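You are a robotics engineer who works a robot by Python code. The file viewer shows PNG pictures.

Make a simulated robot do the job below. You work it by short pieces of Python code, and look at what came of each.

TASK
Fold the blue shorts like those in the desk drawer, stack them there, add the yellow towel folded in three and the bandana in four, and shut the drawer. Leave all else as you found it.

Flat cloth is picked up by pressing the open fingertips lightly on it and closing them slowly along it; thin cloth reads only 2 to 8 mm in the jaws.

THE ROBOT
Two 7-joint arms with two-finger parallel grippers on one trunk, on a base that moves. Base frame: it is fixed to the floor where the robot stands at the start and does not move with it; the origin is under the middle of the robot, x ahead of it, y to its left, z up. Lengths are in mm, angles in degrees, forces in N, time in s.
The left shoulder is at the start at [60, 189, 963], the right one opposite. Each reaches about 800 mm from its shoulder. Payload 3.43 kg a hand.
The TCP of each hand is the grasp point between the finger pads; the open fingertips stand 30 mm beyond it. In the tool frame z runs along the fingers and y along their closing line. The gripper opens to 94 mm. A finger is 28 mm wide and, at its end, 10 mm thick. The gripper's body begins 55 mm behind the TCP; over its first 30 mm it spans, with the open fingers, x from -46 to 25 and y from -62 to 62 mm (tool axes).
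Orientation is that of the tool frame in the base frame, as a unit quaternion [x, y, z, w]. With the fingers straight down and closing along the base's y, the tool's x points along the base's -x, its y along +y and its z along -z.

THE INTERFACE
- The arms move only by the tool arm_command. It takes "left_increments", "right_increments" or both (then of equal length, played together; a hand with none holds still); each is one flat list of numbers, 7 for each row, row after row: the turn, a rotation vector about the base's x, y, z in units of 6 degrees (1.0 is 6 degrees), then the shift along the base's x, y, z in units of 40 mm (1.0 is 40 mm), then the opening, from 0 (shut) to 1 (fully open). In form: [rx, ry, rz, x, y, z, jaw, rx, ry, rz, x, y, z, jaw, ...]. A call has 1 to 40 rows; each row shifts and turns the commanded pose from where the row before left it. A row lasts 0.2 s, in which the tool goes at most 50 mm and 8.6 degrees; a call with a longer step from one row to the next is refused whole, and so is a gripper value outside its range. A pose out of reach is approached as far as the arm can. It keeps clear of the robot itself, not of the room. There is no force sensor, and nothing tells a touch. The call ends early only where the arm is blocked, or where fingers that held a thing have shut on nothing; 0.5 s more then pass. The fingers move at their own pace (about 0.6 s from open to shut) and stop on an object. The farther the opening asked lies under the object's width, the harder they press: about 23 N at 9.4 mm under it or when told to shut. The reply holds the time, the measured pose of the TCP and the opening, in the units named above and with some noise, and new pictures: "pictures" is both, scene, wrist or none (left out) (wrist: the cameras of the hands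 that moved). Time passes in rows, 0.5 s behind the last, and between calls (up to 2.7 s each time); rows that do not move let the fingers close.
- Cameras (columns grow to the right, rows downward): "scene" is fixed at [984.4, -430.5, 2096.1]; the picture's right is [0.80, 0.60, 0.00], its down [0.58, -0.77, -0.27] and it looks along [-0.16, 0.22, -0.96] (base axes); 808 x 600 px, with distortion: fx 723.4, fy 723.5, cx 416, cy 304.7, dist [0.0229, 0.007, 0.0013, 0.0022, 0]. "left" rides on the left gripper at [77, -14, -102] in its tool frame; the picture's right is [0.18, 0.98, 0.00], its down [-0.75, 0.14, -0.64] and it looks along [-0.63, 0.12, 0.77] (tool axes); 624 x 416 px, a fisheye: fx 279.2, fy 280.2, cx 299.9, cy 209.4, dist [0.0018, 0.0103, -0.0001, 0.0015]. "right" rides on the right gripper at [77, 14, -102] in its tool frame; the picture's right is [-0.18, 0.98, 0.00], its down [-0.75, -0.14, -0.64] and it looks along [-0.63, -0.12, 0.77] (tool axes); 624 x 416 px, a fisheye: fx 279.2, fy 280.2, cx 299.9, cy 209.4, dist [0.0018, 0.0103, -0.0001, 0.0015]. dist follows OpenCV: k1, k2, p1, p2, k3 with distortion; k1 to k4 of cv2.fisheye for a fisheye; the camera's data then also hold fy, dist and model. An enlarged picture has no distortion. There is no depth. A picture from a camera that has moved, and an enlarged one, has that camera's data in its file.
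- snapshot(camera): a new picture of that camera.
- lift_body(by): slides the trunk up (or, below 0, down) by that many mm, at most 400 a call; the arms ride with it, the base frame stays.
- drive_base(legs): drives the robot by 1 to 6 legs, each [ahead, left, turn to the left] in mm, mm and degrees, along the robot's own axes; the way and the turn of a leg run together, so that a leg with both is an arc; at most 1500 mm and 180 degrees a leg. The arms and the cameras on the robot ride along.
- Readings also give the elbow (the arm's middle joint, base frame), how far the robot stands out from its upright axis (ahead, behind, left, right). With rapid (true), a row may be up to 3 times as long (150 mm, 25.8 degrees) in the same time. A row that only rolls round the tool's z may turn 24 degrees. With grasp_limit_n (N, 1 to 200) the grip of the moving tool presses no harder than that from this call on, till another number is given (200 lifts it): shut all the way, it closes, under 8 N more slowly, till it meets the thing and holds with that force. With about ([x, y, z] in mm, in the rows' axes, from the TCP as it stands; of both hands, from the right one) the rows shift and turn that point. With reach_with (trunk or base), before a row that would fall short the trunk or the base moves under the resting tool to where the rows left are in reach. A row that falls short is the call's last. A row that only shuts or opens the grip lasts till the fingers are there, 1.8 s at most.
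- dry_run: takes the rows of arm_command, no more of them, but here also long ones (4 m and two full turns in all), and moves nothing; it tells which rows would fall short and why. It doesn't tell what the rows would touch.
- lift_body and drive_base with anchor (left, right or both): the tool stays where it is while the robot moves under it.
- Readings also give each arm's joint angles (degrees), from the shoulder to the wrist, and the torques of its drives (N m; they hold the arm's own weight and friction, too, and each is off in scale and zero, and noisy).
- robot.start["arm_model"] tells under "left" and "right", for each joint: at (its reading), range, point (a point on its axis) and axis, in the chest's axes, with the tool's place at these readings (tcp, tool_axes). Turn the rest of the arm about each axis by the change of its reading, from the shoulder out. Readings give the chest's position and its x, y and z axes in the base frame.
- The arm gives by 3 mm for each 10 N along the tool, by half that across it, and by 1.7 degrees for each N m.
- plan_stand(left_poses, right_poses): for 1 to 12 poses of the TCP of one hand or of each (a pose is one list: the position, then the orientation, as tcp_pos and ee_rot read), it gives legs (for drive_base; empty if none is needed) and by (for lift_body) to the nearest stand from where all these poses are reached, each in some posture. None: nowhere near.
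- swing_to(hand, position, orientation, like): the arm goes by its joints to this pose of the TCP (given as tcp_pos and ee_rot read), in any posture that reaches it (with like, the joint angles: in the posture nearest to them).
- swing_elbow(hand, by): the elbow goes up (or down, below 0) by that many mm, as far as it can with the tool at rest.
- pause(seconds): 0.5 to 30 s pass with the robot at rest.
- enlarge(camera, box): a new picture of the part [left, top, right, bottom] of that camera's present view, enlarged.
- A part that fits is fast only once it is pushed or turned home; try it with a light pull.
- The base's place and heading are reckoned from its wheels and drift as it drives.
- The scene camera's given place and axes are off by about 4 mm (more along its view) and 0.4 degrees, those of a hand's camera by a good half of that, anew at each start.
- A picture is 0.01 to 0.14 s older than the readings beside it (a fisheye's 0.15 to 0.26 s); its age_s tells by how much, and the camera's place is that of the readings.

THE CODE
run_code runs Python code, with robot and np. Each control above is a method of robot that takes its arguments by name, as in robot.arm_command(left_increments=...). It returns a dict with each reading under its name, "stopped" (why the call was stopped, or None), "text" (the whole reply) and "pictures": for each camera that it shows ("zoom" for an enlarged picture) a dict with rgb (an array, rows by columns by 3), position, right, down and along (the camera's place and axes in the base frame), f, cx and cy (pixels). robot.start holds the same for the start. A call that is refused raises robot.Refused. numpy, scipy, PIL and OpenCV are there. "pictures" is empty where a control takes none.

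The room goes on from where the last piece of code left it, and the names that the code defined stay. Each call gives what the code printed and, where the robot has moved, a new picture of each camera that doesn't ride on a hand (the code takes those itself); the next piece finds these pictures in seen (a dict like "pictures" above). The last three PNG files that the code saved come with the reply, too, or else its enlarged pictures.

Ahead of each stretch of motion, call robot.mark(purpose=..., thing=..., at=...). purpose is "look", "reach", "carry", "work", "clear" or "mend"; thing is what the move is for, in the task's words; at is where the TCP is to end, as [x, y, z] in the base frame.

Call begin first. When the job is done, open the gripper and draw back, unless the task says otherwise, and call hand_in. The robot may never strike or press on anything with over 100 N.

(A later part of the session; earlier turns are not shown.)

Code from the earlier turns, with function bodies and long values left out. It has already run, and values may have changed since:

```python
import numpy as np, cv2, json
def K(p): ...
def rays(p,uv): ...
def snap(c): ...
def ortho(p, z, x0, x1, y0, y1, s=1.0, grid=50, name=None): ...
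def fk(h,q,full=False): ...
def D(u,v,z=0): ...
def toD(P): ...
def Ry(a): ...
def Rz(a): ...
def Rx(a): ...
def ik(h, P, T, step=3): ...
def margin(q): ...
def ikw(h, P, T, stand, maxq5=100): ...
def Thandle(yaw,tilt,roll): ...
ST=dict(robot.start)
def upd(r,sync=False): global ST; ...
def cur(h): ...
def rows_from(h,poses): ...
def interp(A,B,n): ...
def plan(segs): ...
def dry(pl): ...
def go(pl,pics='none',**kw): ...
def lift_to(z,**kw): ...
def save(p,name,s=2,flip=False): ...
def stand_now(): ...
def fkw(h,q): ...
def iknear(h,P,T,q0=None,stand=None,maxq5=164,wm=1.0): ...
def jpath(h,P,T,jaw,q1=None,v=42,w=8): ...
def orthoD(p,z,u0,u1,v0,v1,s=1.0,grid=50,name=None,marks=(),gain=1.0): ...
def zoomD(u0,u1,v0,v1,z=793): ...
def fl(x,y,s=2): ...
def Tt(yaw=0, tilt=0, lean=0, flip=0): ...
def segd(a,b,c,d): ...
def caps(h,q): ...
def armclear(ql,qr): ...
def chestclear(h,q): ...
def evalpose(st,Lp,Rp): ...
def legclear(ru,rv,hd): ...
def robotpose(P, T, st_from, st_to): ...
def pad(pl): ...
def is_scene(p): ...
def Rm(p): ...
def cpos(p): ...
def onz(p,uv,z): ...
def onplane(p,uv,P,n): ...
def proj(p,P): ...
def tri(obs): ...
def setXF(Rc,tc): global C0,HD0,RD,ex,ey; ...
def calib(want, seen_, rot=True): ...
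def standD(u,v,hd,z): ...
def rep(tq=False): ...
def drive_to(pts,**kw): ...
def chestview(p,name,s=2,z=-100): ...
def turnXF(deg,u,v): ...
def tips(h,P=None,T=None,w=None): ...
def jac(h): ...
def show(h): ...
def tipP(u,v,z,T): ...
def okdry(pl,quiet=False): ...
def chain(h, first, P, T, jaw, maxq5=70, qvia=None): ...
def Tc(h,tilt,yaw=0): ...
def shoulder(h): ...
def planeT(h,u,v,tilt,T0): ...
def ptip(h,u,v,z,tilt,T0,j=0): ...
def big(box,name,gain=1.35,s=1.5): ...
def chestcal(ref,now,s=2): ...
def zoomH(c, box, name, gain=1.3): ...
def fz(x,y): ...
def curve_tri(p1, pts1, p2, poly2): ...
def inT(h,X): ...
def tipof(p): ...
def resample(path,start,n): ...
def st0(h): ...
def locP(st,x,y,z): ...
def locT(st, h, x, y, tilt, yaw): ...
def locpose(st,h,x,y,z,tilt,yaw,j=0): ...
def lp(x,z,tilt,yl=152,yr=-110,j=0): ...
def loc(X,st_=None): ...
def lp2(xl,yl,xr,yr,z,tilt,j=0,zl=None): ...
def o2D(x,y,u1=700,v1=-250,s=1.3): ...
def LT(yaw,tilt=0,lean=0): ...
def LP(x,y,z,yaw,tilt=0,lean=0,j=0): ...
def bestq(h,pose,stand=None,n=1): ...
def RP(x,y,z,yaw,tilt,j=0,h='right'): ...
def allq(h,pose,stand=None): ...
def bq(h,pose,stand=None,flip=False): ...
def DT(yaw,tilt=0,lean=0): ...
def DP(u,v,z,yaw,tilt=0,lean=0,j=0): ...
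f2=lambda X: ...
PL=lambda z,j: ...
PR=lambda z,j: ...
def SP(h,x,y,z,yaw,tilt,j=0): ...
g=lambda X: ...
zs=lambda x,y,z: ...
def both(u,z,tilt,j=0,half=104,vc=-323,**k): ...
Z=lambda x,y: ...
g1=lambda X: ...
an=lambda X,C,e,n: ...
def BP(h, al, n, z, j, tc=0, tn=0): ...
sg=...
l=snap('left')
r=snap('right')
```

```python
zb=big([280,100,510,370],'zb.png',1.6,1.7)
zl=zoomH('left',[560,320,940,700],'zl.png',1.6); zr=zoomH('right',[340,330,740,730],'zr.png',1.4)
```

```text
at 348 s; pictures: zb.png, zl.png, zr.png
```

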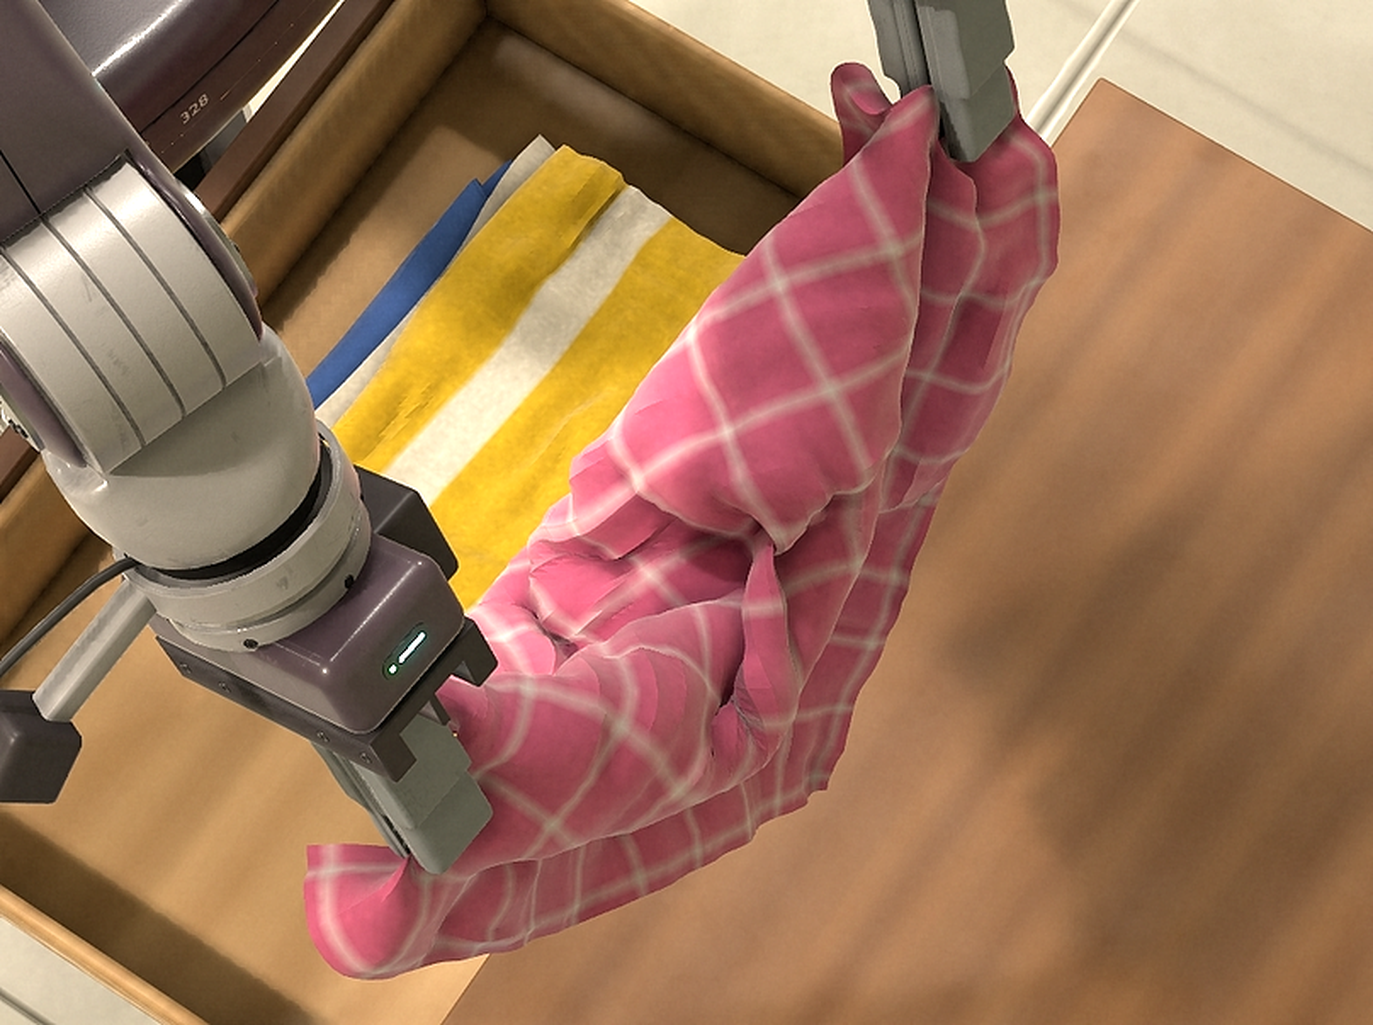

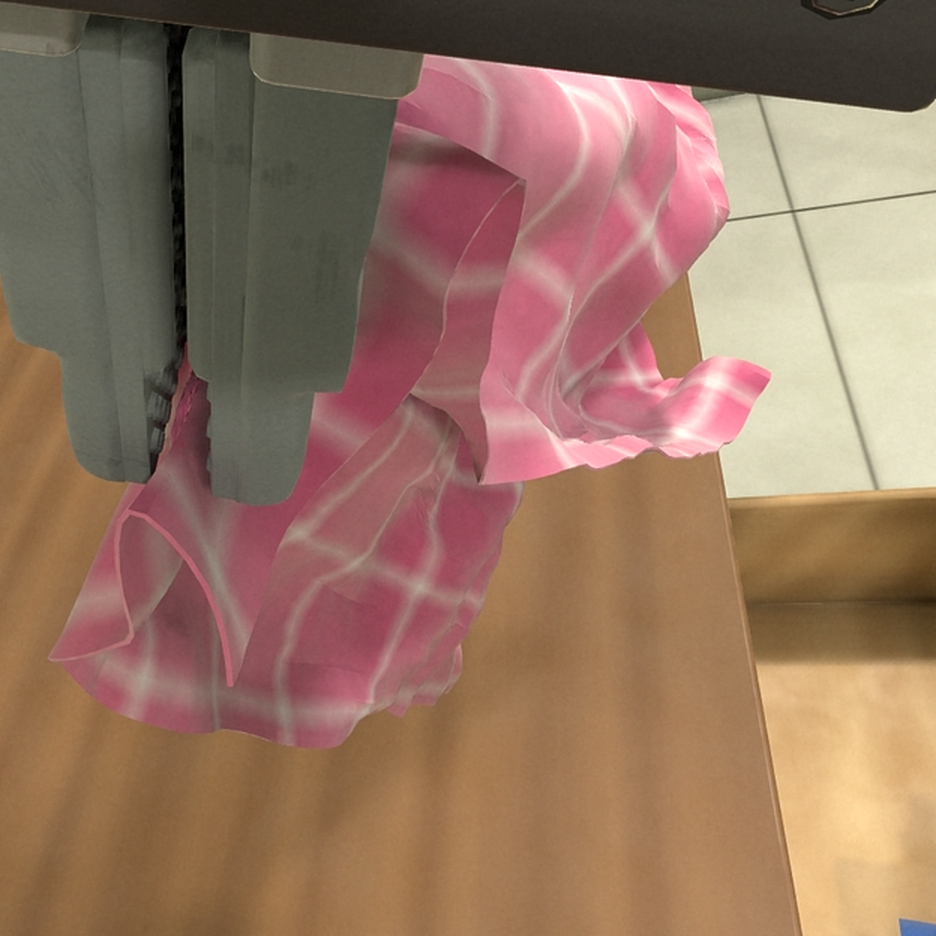

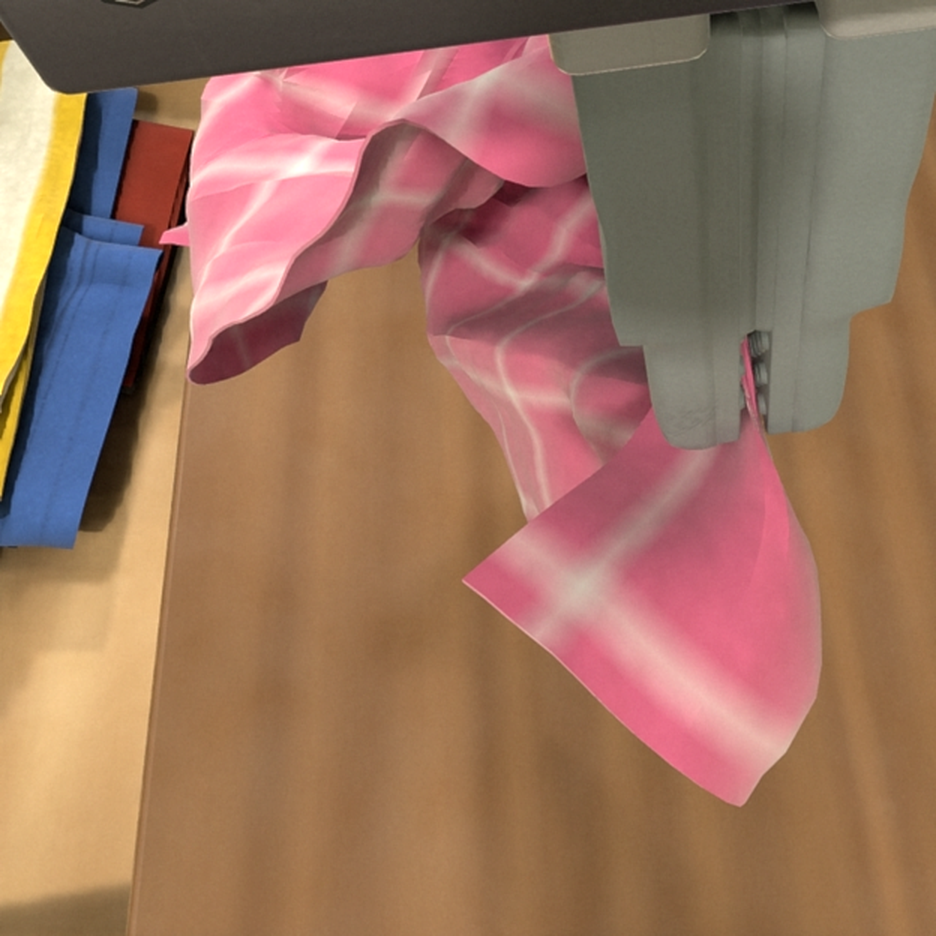

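```python
Z7=lambda x,y:((x+.5)/1.7-.5,(y+.5)/1.7-.5)
X,e=tri([(zl,fz(770,378)),(zr,fz(163,240))]); print('N',toD(X).round(),e)
X,e=tri([(zl,fz(402,716)),(zb,Z7(827,789))]); print('F',toD(X).round(),e)
for z in (850,900,950,1000): print(z,toD(onz(zb,Z7(827,789),z)).round(),toD(onz(zl,fz(402,716),z)).round(),toD(onz(zl,fz(770,378),z)).round(),toD(onz(zr,fz(163,240),z)).round())
zl2=zoomH('left',[780,400,940,560],'zl.png',1.4); zr2=zoomH('right',[340,380,500,540],'zr.png',1.3)
```

```text
N [ -20. -480. 1053.] [0.2, 0.2]
F [ 117. -439.  932.] [8.6, 8.6]
850 [  98. -423.  850.] [ 149. -483.  850.] [ -33. -678.  850.] [ -24. -364.  850.]
900 [ 105. -435.  900.] [ 134. -454.  900.] [ -30. -629.  900.] [ -23. -392.  900.]
950 [ 111. -448.  950.] [ 119. -425.  950.] [ -26. -580.  950.] [ -22. -421.  950.]
1000 [ 118. -460. 1000.] [ 103. -396. 1000.] [ -23. -531. 1000.] [ -21. -449. 1000.]
at 348 s; pictures: zl.png, zr.png
```

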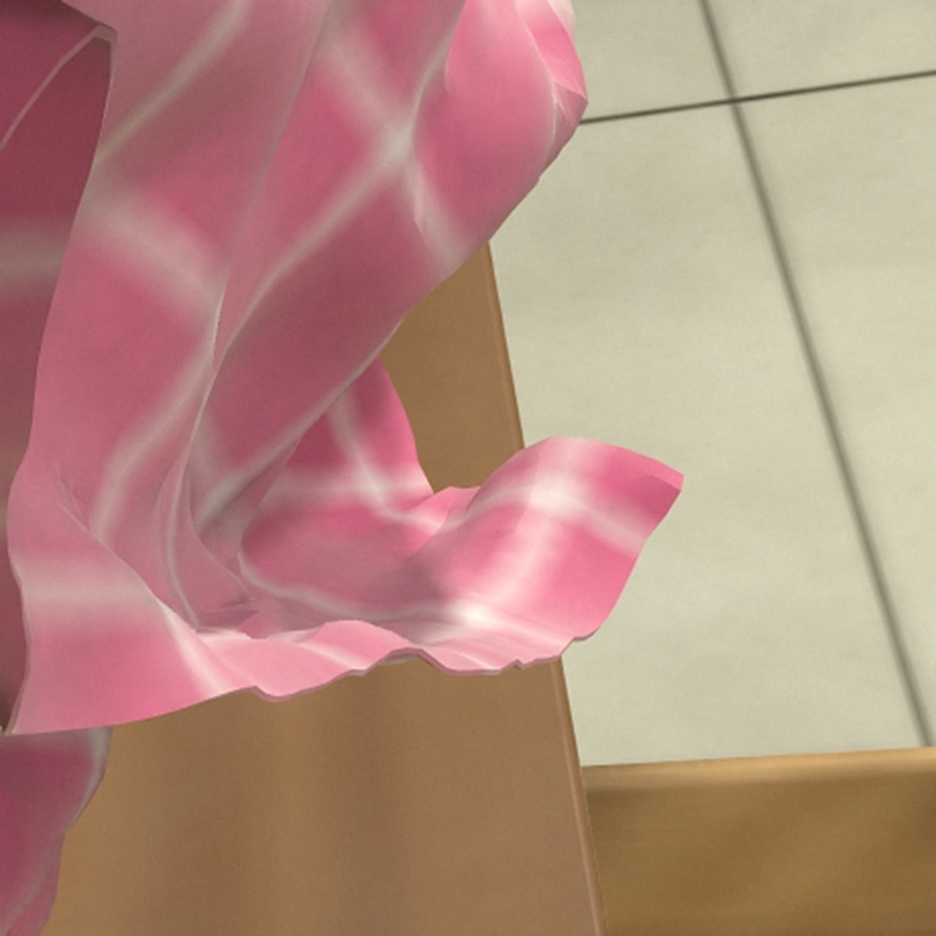

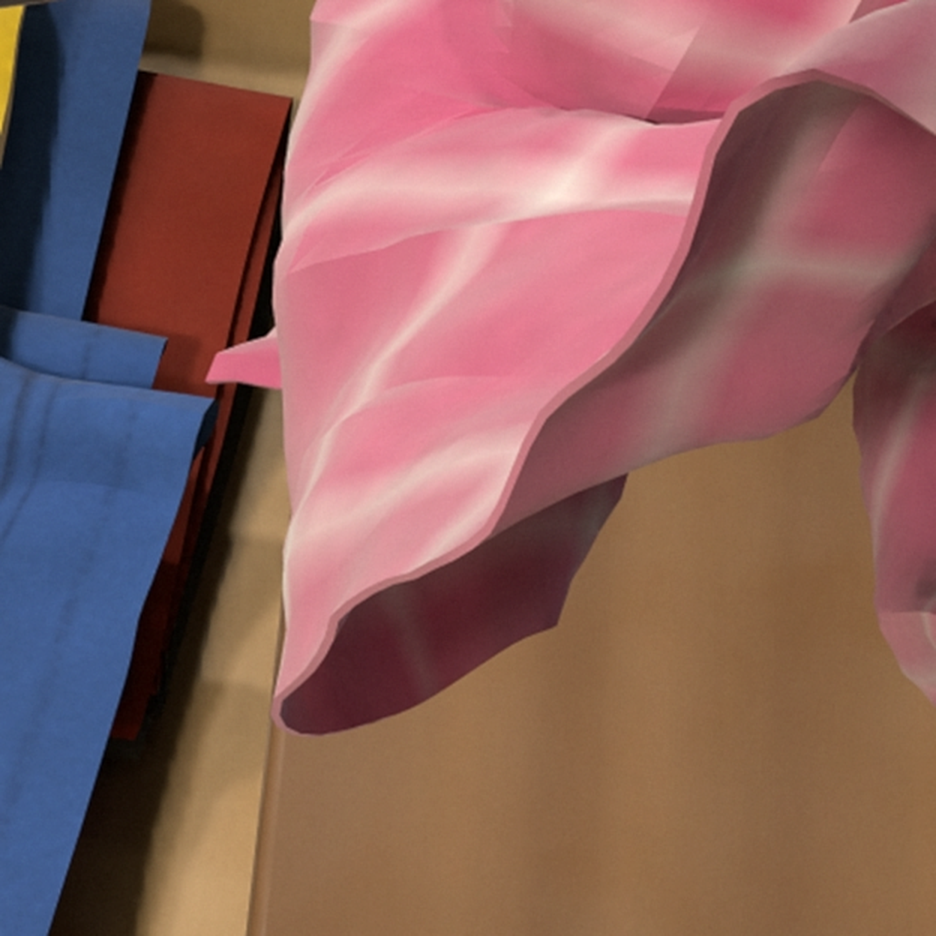

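```python
sg=[dict(left=ptip('left',215,-235,1175,30,Tt(-100)),right=ptip('right',215,-680,1175,30,Tt(100)),v=22,w=5)]
robot.mark(purpose='mend',thing='bandana',at=[float(x) for x in sg[-1]['right'][0]])
if okdry(sg): go(sg); rep()
l=snap('left'); r=snap('right'); save(l,'l.png',2,True); save(r,'r.png',2,True)
```

```text
left uvz [202.0, -234.5, 1198.3] err [0.1, -2.6, -0.1] 0.2 w 6.0 q [-13, 26, 10, 94, 0, 20, -87] 
right uvz [201.3, -677.6, 1196.5] err [-1.0, -2.2, -1.9] 0.2 w 2.1 q [20, 25, 19, 83, 1, 23, -122] 
t 350.6 base uv [-375.0, -300.0] hd -0.2 chest z 1274.6 stopped None
at 351 s; pictures: scene, l.png, r.png
```

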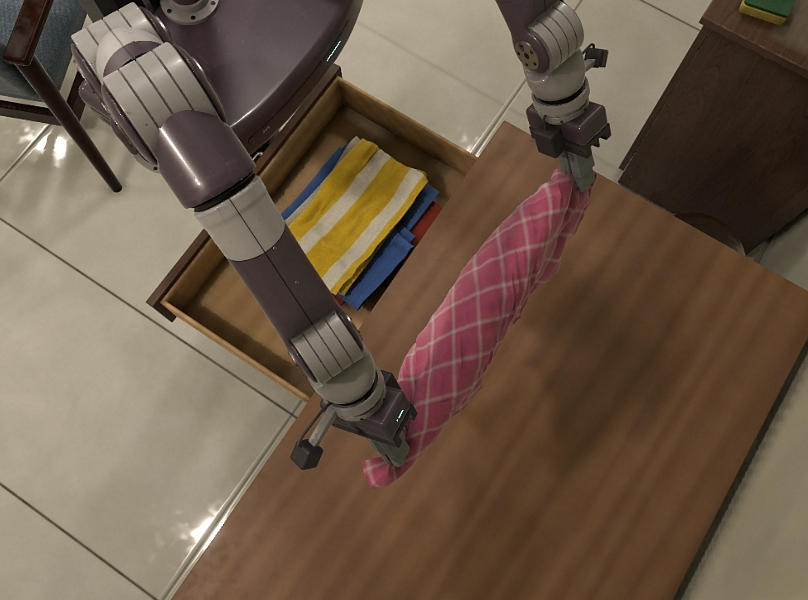

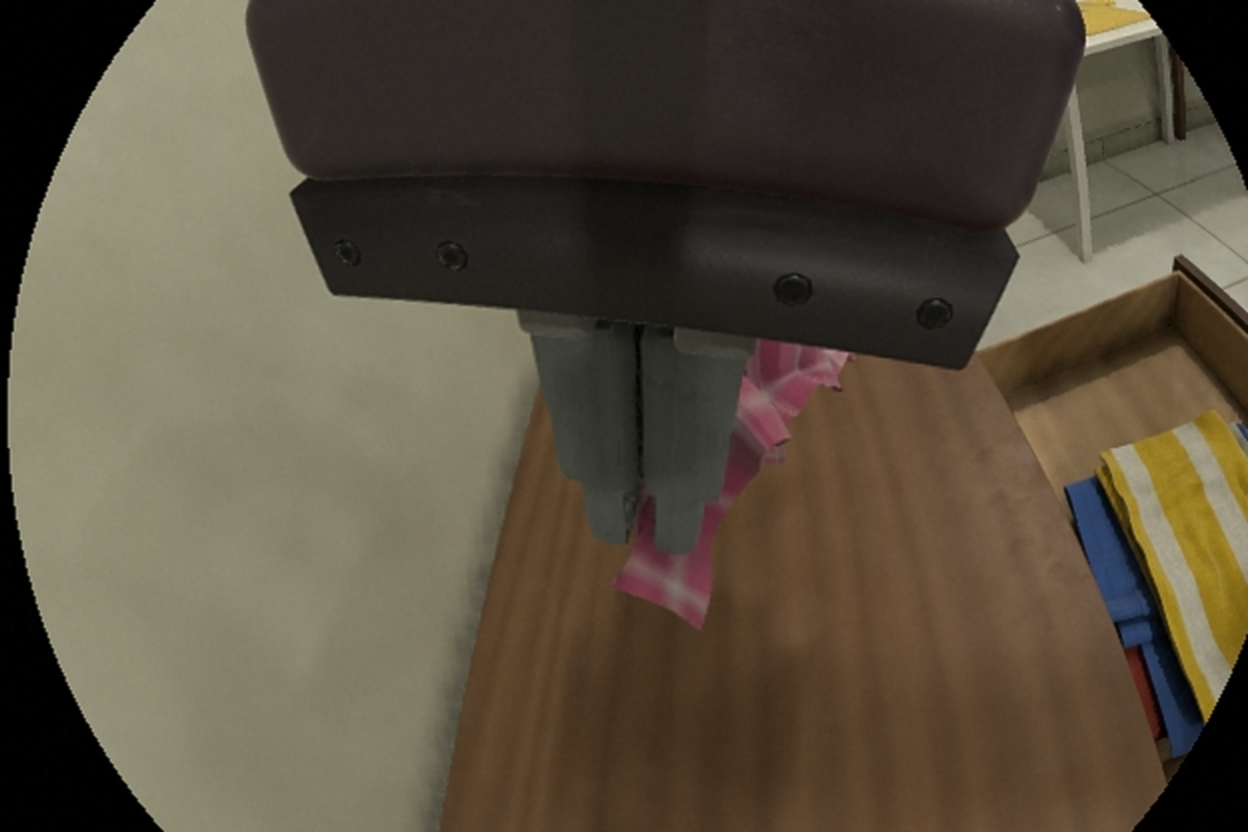

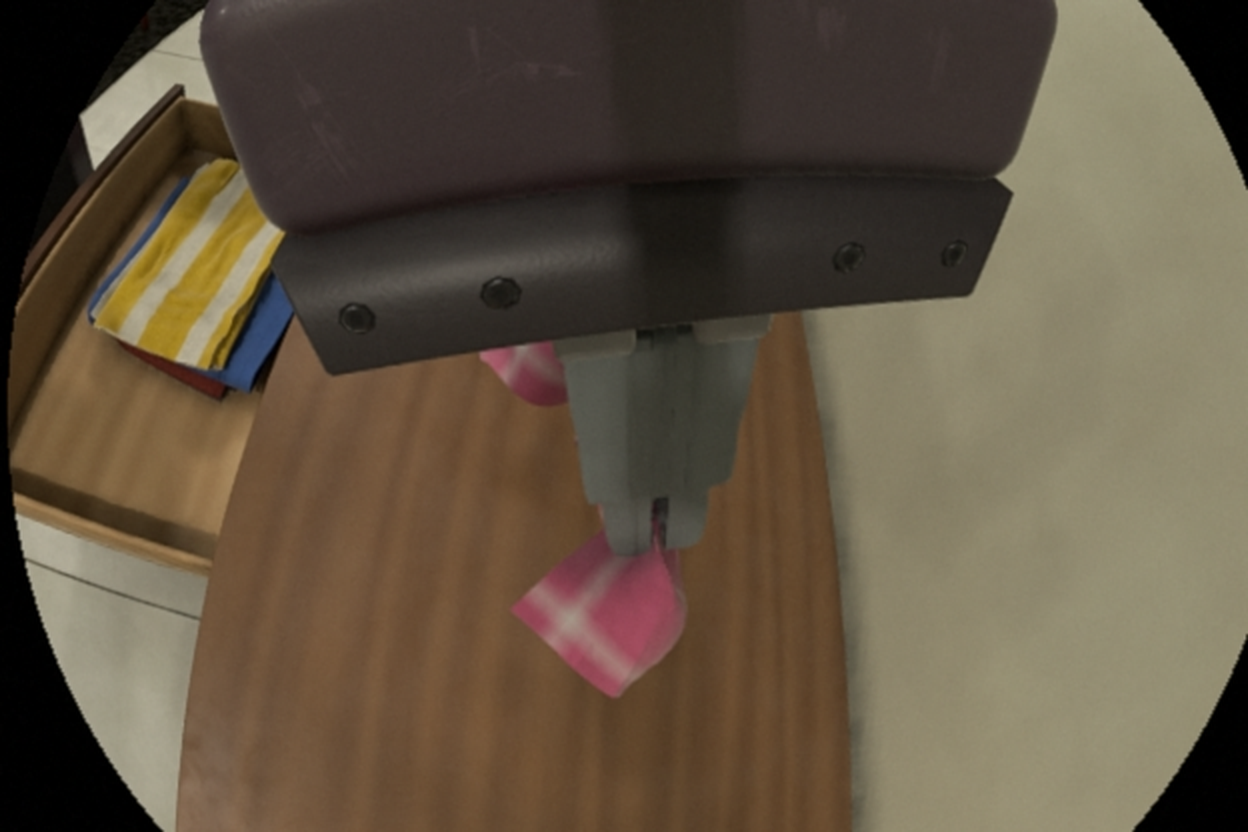

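```python
zb=big([350,160,620,500],'zb.png',1.6,1.7)
zl=zoomH('left',[660,320,900,560],'zl.png',1.5); zr=zoomH('right',[460,310,720,570],'zr.png',1.4)
```

```text
at 353 s; pictures: zb.png, zl.png, zr.png
```

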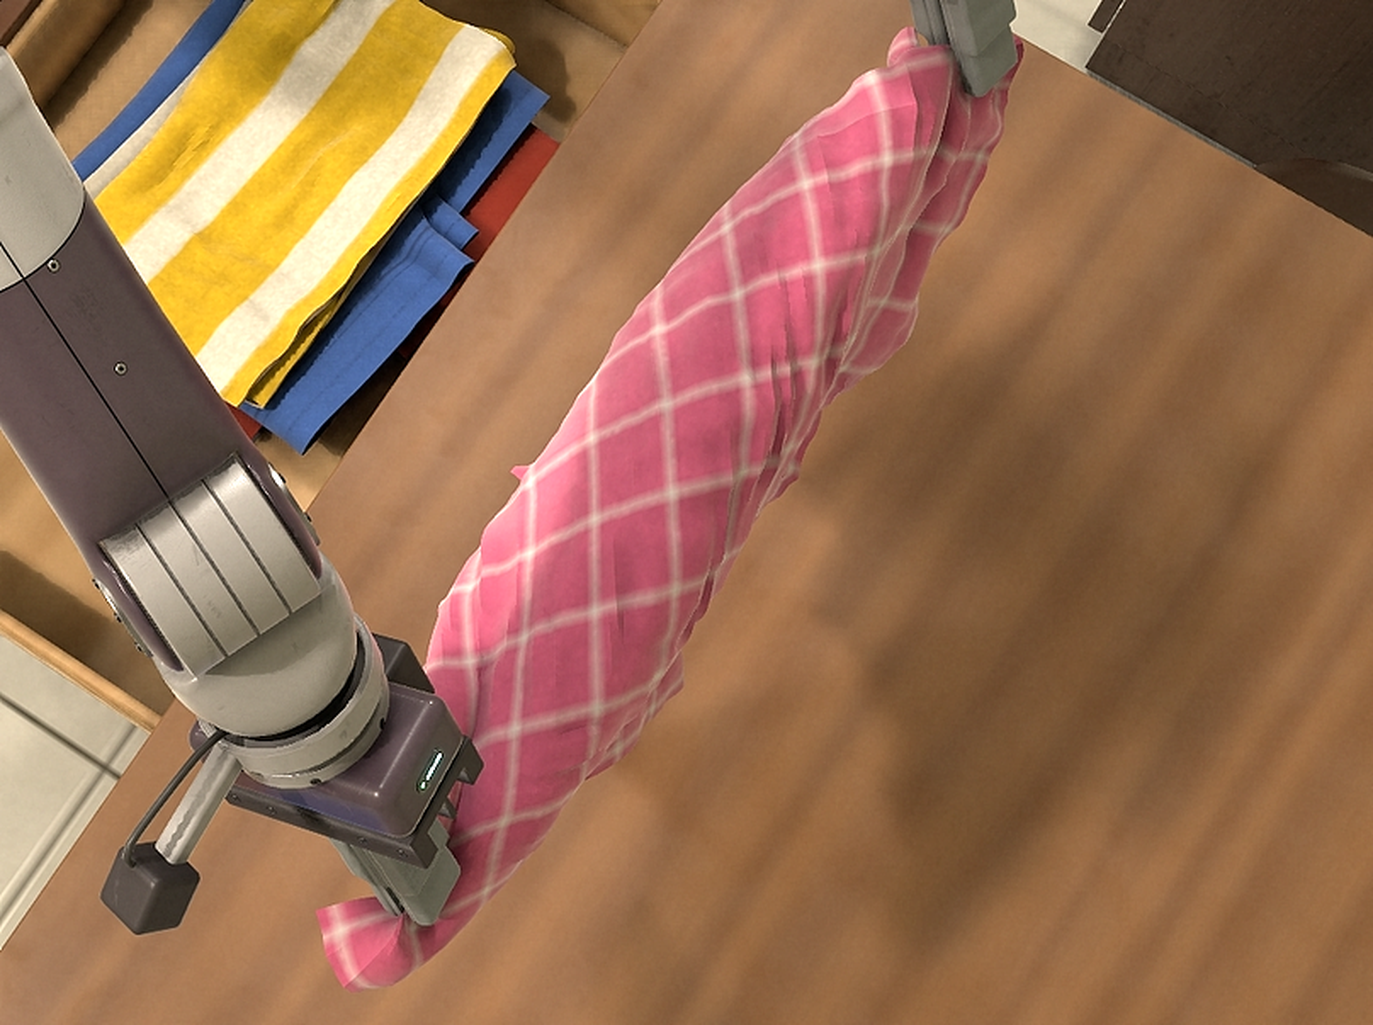

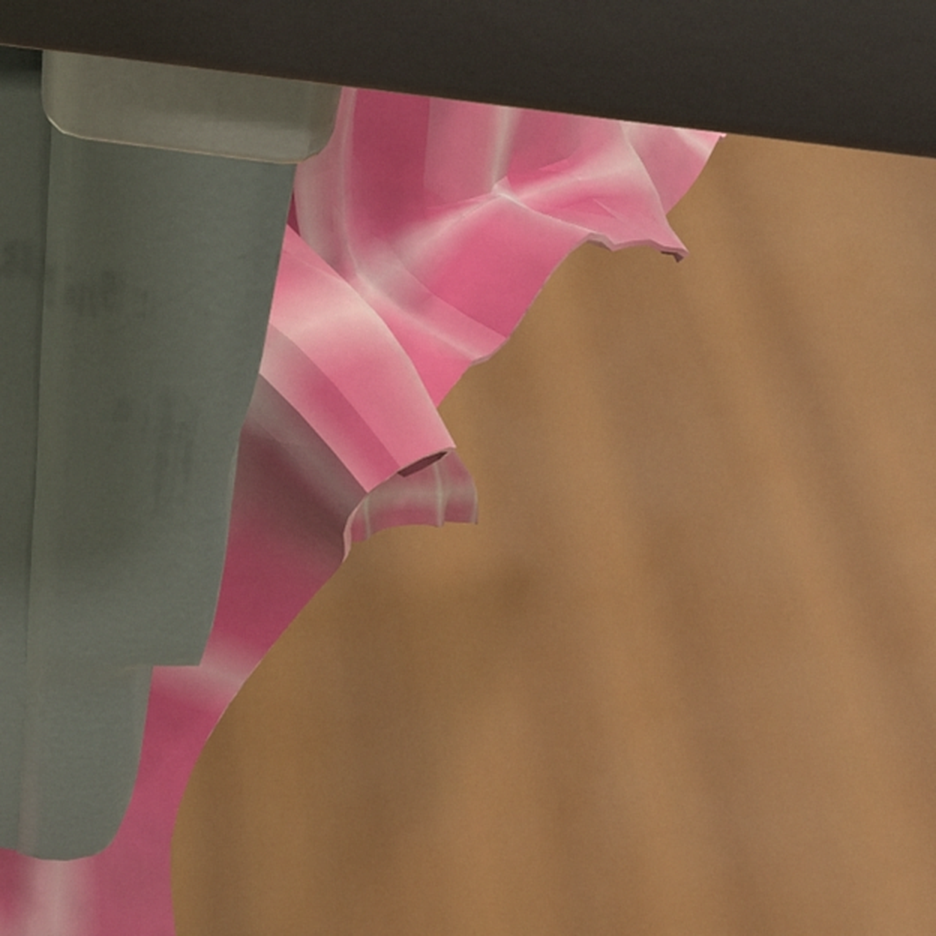

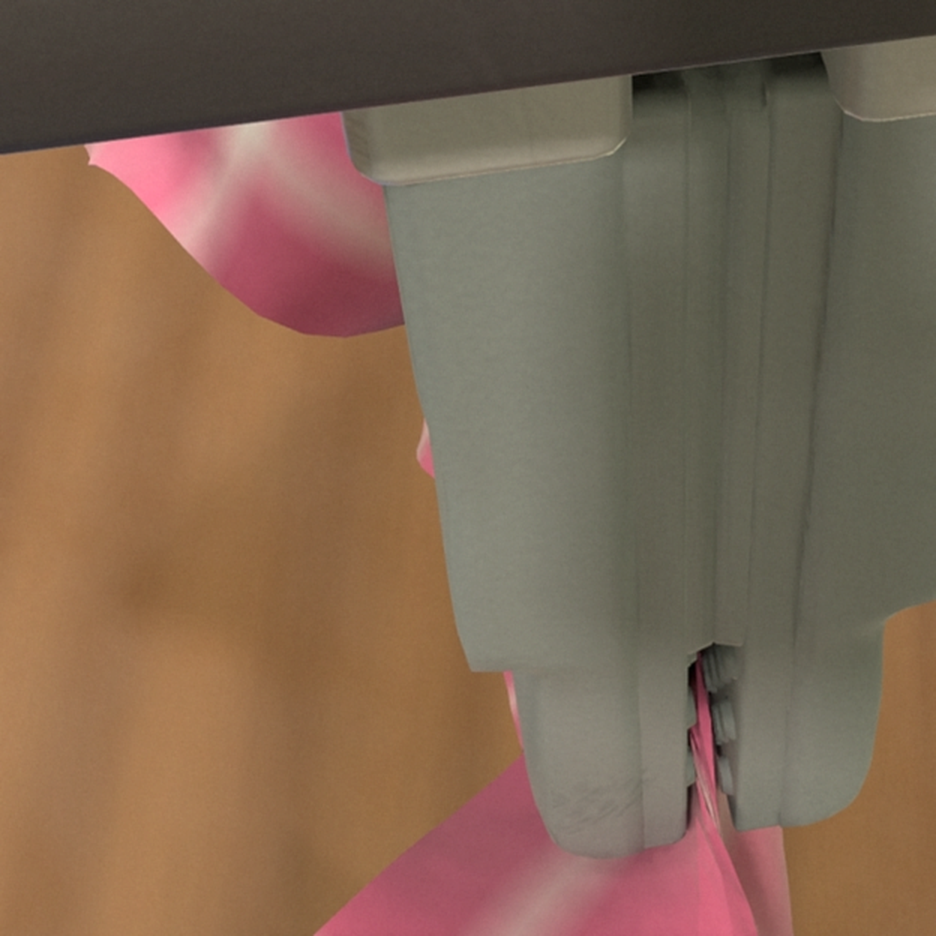

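```python
for nm,a_,b_ in (('tipA',(477,522),(511,470)),('tipB',(682,260),(511,470))):
    X,e=tri([(zl,fz(*a_)),(zb,Z7(*b_))]); print(nm,toD(X).round(),e)
for z in (820,870,920,970,1020,1070,1120): print(z,'scene',toD(onz(zb,Z7(511,470),z)).round()[:2],'A',toD(onz(zl,fz(477,522),z)).round()[:2],'B',toD(onz(zl,fz(682,260),z)).round()[:2],'R',toD(onz(zr,fz(418,458),z)).round()[:2])
P1=onz(zb,Z7(668,405),1150);P2=onz(zb,Z7(595,520),1150);P3=onz(zb,Z7(672,492),1150); print(np.linalg.norm(P1-P2),np.linalg.norm(P1-P3),np.linalg.norm(P2-P3))
```

```text
tipA [ 165. -450.  954.] [55.4, 55.4]
tipB [ 138. -468.  978.] [23.1, 23.1]
820 scene [  94. -434.] A [ 244. -549.] B [ 165. -629.] R [ 309. -482.]
870 scene [ 100. -445.] A [ 234. -505.] B [ 163. -576.] R [ 292. -508.]
920 scene [ 107. -457.] A [ 224. -461.] B [ 162. -523.] R [ 275. -535.]
970 scene [ 114. -468.] A [ 214. -417.] B [ 161. -471.] R [ 258. -562.]
1020 scene [ 120. -480.] A [ 204. -373.] B [ 160. -418.] R [ 242. -588.]
1070 scene [ 127. -491.] A [ 194. -329.] B [ 158. -365.] R [ 225. -615.]
1120 scene [ 134. -503.] A [ 184. -285.] B [ 157. -312.] R [ 208. -642.]
63.22421504088086 40.59048922816837 36.92134032286918
at 353 s; pictures: none, as the robot has not moved
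```

```python
def bb(u,z,t,vl=-245,vr=-672,yl=-100,yr=100,**k): return dict(left=ptip('left',u,vl,z,t,Tt(yl)),right=ptip('right',u,vr,z,t,Tt(yr)),**k)
sg=[bb(300,1095,36,v=22),bb(290,1050,34,v=18),bb(215,965,27,v=20),bb(190,905,22,v=16)]
if okdry(sg): go(sg); rep()
l=snap('left'); r=snap('right'); save(l,'l.png',2,True); save(r,'r.png',2,True)
zb=big([350,160,660,500],'zb.png',1.6,1.7)
```

```text
left uvz [178.8, -244.3, 930.5] err [-1.4, -2.0, 0.5] 0.2 w 5.7 q [-15, 55, 26, 78, -8, 0, -77] 
right uvz [178.7, -671.0, 928.5] err [-1.8, -2.5, -1.5] 0.3 w 2.1 q [20, 55, 29, 70, 4, 4, -124] 
t 357.8 base uv [-375.0, -300.0] hd -0.2 chest z 1274.6 stopped None
at 358 s; pictures: scene, l.png, r.png, zb.png
```

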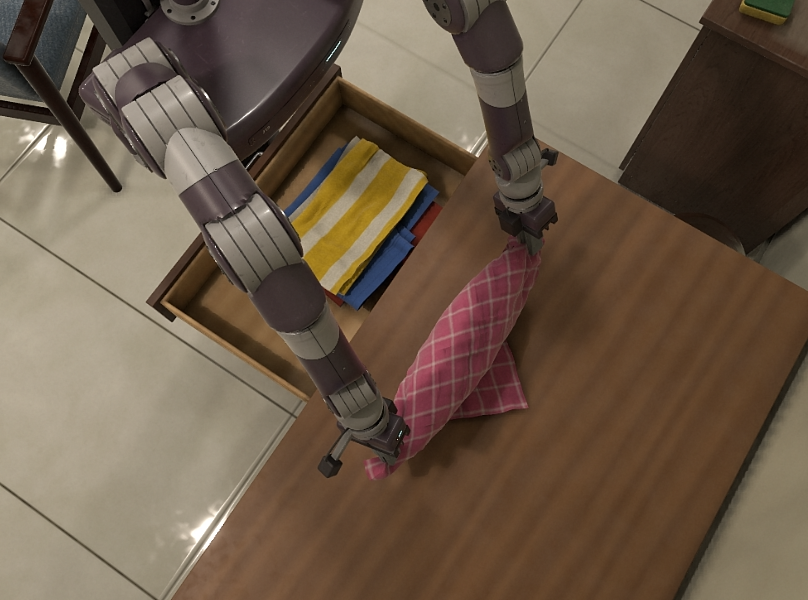

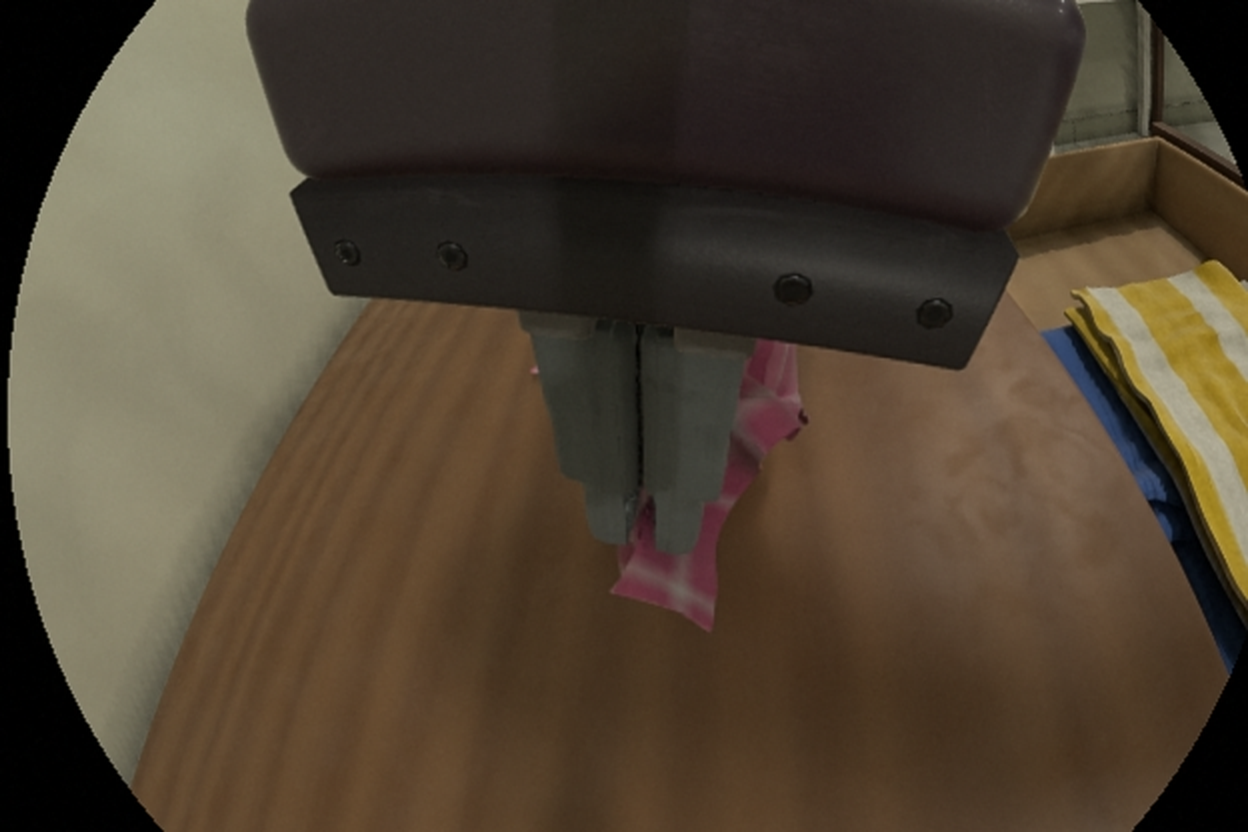

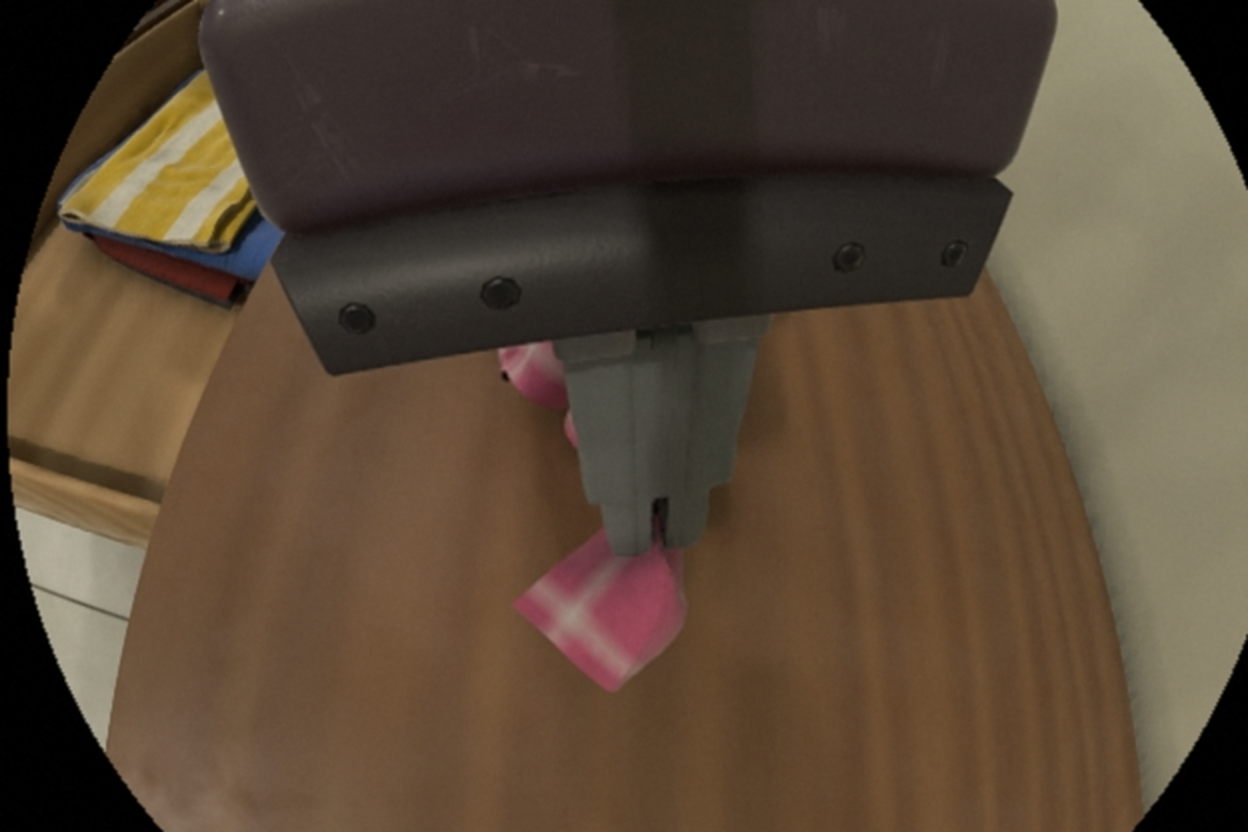

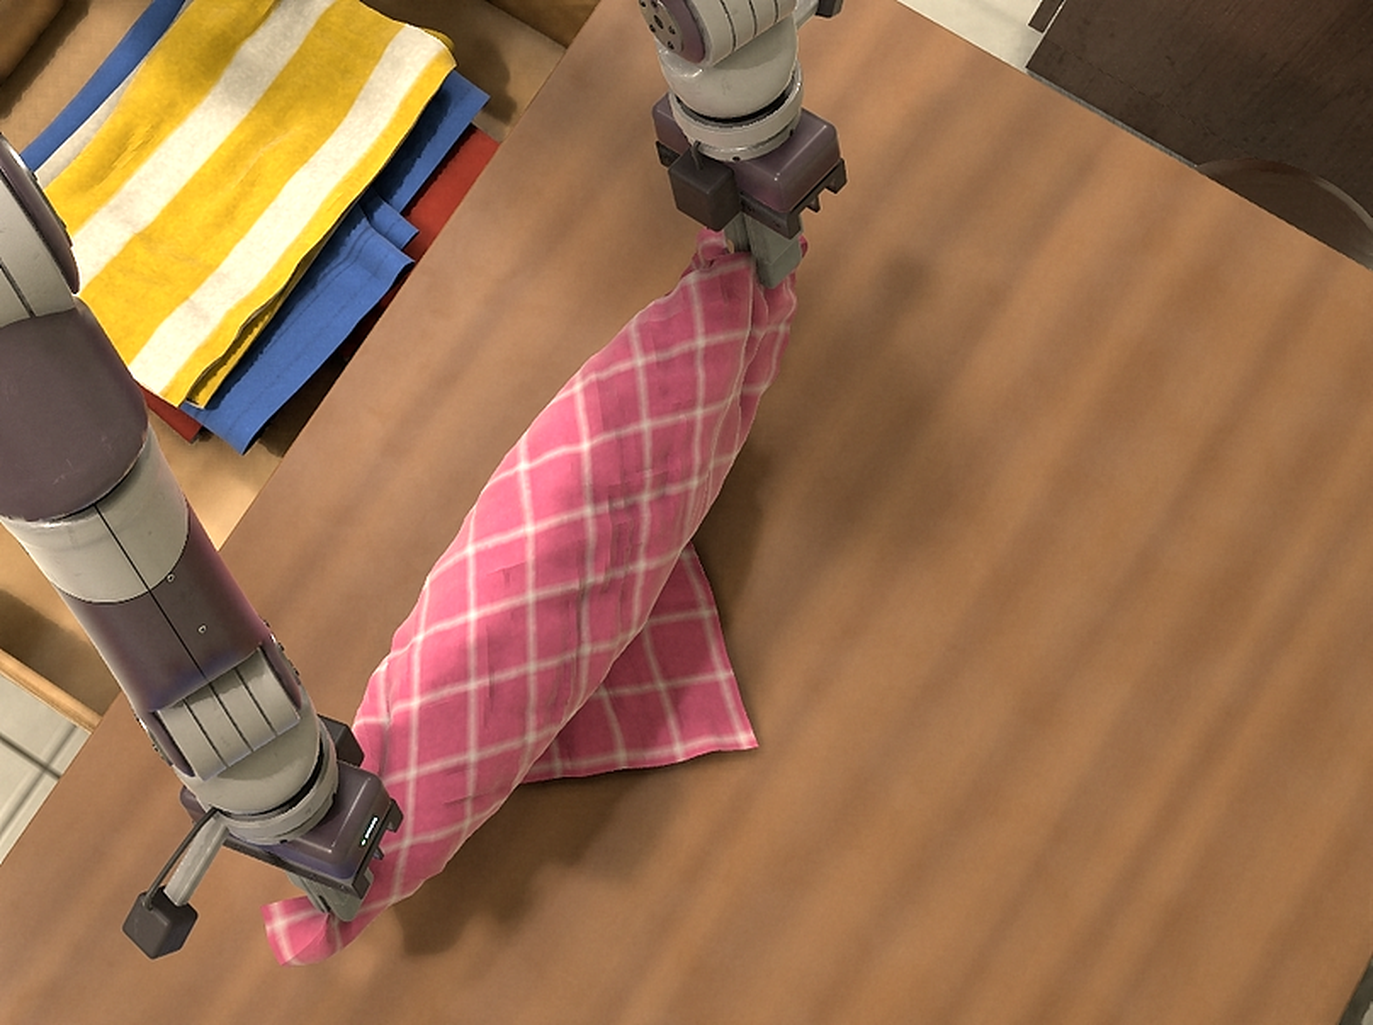

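```python
F=toD(onz(zb,Z7(757,747),800))[:2]; Fa=toD(onz(zb,Z7(718,620),800))[:2]; Fb=toD(onz(zb,Z7(620,768),800))[:2]
ea=(Fa-F)/np.linalg.norm(Fa-F); eb=(Fb-F)/np.linalg.norm(Fb-F); print(F,ea,eb,np.linalg.norm(Fa-F),np.linalg.norm(Fb-F))
# right hand: e3 runs along the side edge (to the old corner), n3 along the edge that will be held
C3=F.copy(); n3=ea.copy(); e3=np.array([-n3[1],n3[0]]); yR=np.degrees(np.arctan2(n3[1],n3[0]))-90; print(e3,yR)
for tc in (15,22,28): print(tc,bq('right',BP('right',22,33,806,0.6,tc)),bq('right',BP('right',22,33,860,0.6,tc)))
sg=[dict(left=ptip('left',178,-245,890,22,Tt(-110)),right=ptip('right',140,-662,822,14,Tt(100)),v=18),
    dict(right=ptip('right',136,-670,822,14,Tt(100),0.4),n=3),dict(right=ptip('right',150,-660,905,14,Tt(95),0.55),v=28)]
hov=BP('right',28,33,872,0.6,22)
print(okdry(sg))
```

```text
[ 335.14412859 -472.41680154] [-0.74402971  0.66814654] [-0.74474498 -0.66734917] 79.08931207638467 82.48432984489185
[-0.66814654 -0.74402971] 48.07582582512245
15 None None
22 None [4, 99, -10, 40, 27, 40, -72]
28 None [6, 93, -2, 42, 41, 36, -86]
True
at 358 s; pictures: scene
```

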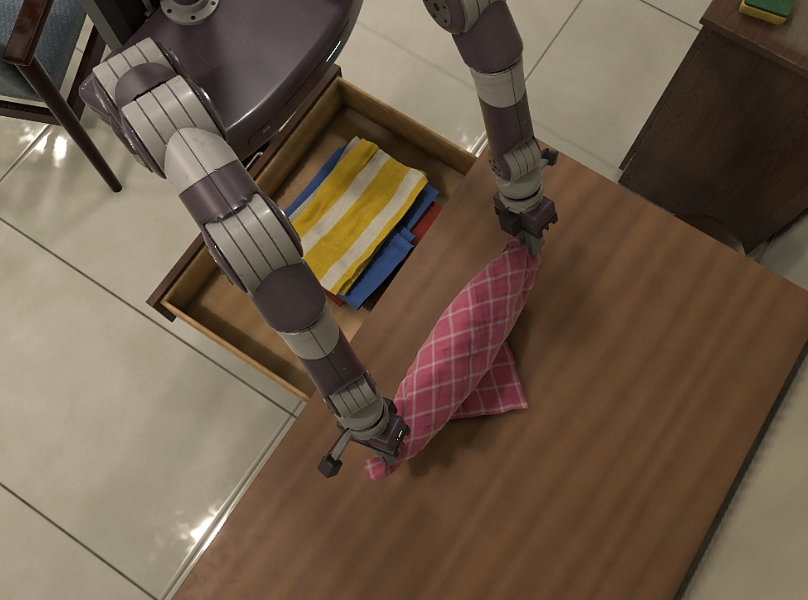

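```python
for cz in (1215,1195,1170):
    s_=stand_now(); s_[3]=cz
    for y_ in (48,36):
        yR=y_
        n3=np.array([np.cos(np.radians(y_+90)),np.sin(np.radians(y_+90))]); e3=np.array([-n3[1],n3[0]])
        print(cz,y_,[bq('right',BP('right',22+(48-y_)*0.5,33-(48-y_)*0.3,806,0.6,tc),s_) for tc in (18,24,30)])
```

```text
1215 48 [[3, 99, -6, 31, 19, 46, -63], [5, 93, -2, 40, 32, 38, -76], [7, 92, -3, 47, 46, 35, -91]]
1215 36 [[2, 91, 0, 39, 18, 37, -51], [3, 85, 7, 44, 32, 29, -66], [5, 83, 10, 49, 52, 24, -87]]
1195 48 [[3, 93, -5, 38, 20, 44, -64], [5, 89, -2, 45, 32, 37, -77], [7, 86, 3, 47, 46, 35, -91]]
1195 36 [[2, 88, -1, 45, 19, 36, -52], [3, 83, 2, 51, 33, 28, -67], [5, 78, 11, 52, 52, 24, -87]]
1170 48 [[3, 88, -6, 44, 21, 43, -65], [5, 83, 0, 48, 32, 37, -77], [7, 80, 4, 51, 46, 35, -91]]
1170 36 [[2, 82, 0, 48, 19, 36, -52], [3, 80, 0, 57, 33, 28, -67], [5, 75, 9, 57, 52, 24, -87]]
at 358 s; pictures: none, as the robot has not moved
```

```python
sg=[bb(145,897,18,vl=-245,vr=-665,v=16)]
if okdry(sg):
    go(sg); lift_to(ST['chest position'][2]-72); rep()
    sg=[dict(right=ptip('right',141,-672,826,16,Tt(100),0.4),n=3),dict(right=ptip('right',165,-650,905,18,Tt(90),0.55),v=28)]
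    robot.mark(purpose='clear',thing='bandana',at=[float(x) for x in sg[-1]['right'][0]])
    if okdry(sg): go(sg); rep()
zb=big([350,160,660,500],'zb.png',1.6,1.7)
```

```text
left uvz [135.6, -244.4, 851.4] err [0.0, 0.0, 0.0] 0.0 w 5.7 q [-16, 49, 34, 79, -6, 0, -78] 
right uvz [135.4, -664.1, 850.4] err [0.0, 0.0, 0.0] 0.0 w 2.1 q [21, 52, 32, 76, 5, 2, -126] 
t 360.6 base uv [-375.0, -300.0] hd -0.2 chest z 1204.0 stopped None
left uvz [135.6, -244.2, 851.1] err [0.1, 0.2, -0.3] 0.0 w 5.7 q [-16, 49, 34, 79, -5, 0, -78] 
right uvz [156.6, -648.0, 929.8] err [-0.5, -0.7, -0.9] 0.5 w 51.5 q [19, 42, 28, 81, 1, 11, -110] 
t 362.6 base uv [-375.0, -300.0] hd -0.2 chest z 1204.0 stopped None
at 363 s; pictures: scene, zb.png
```

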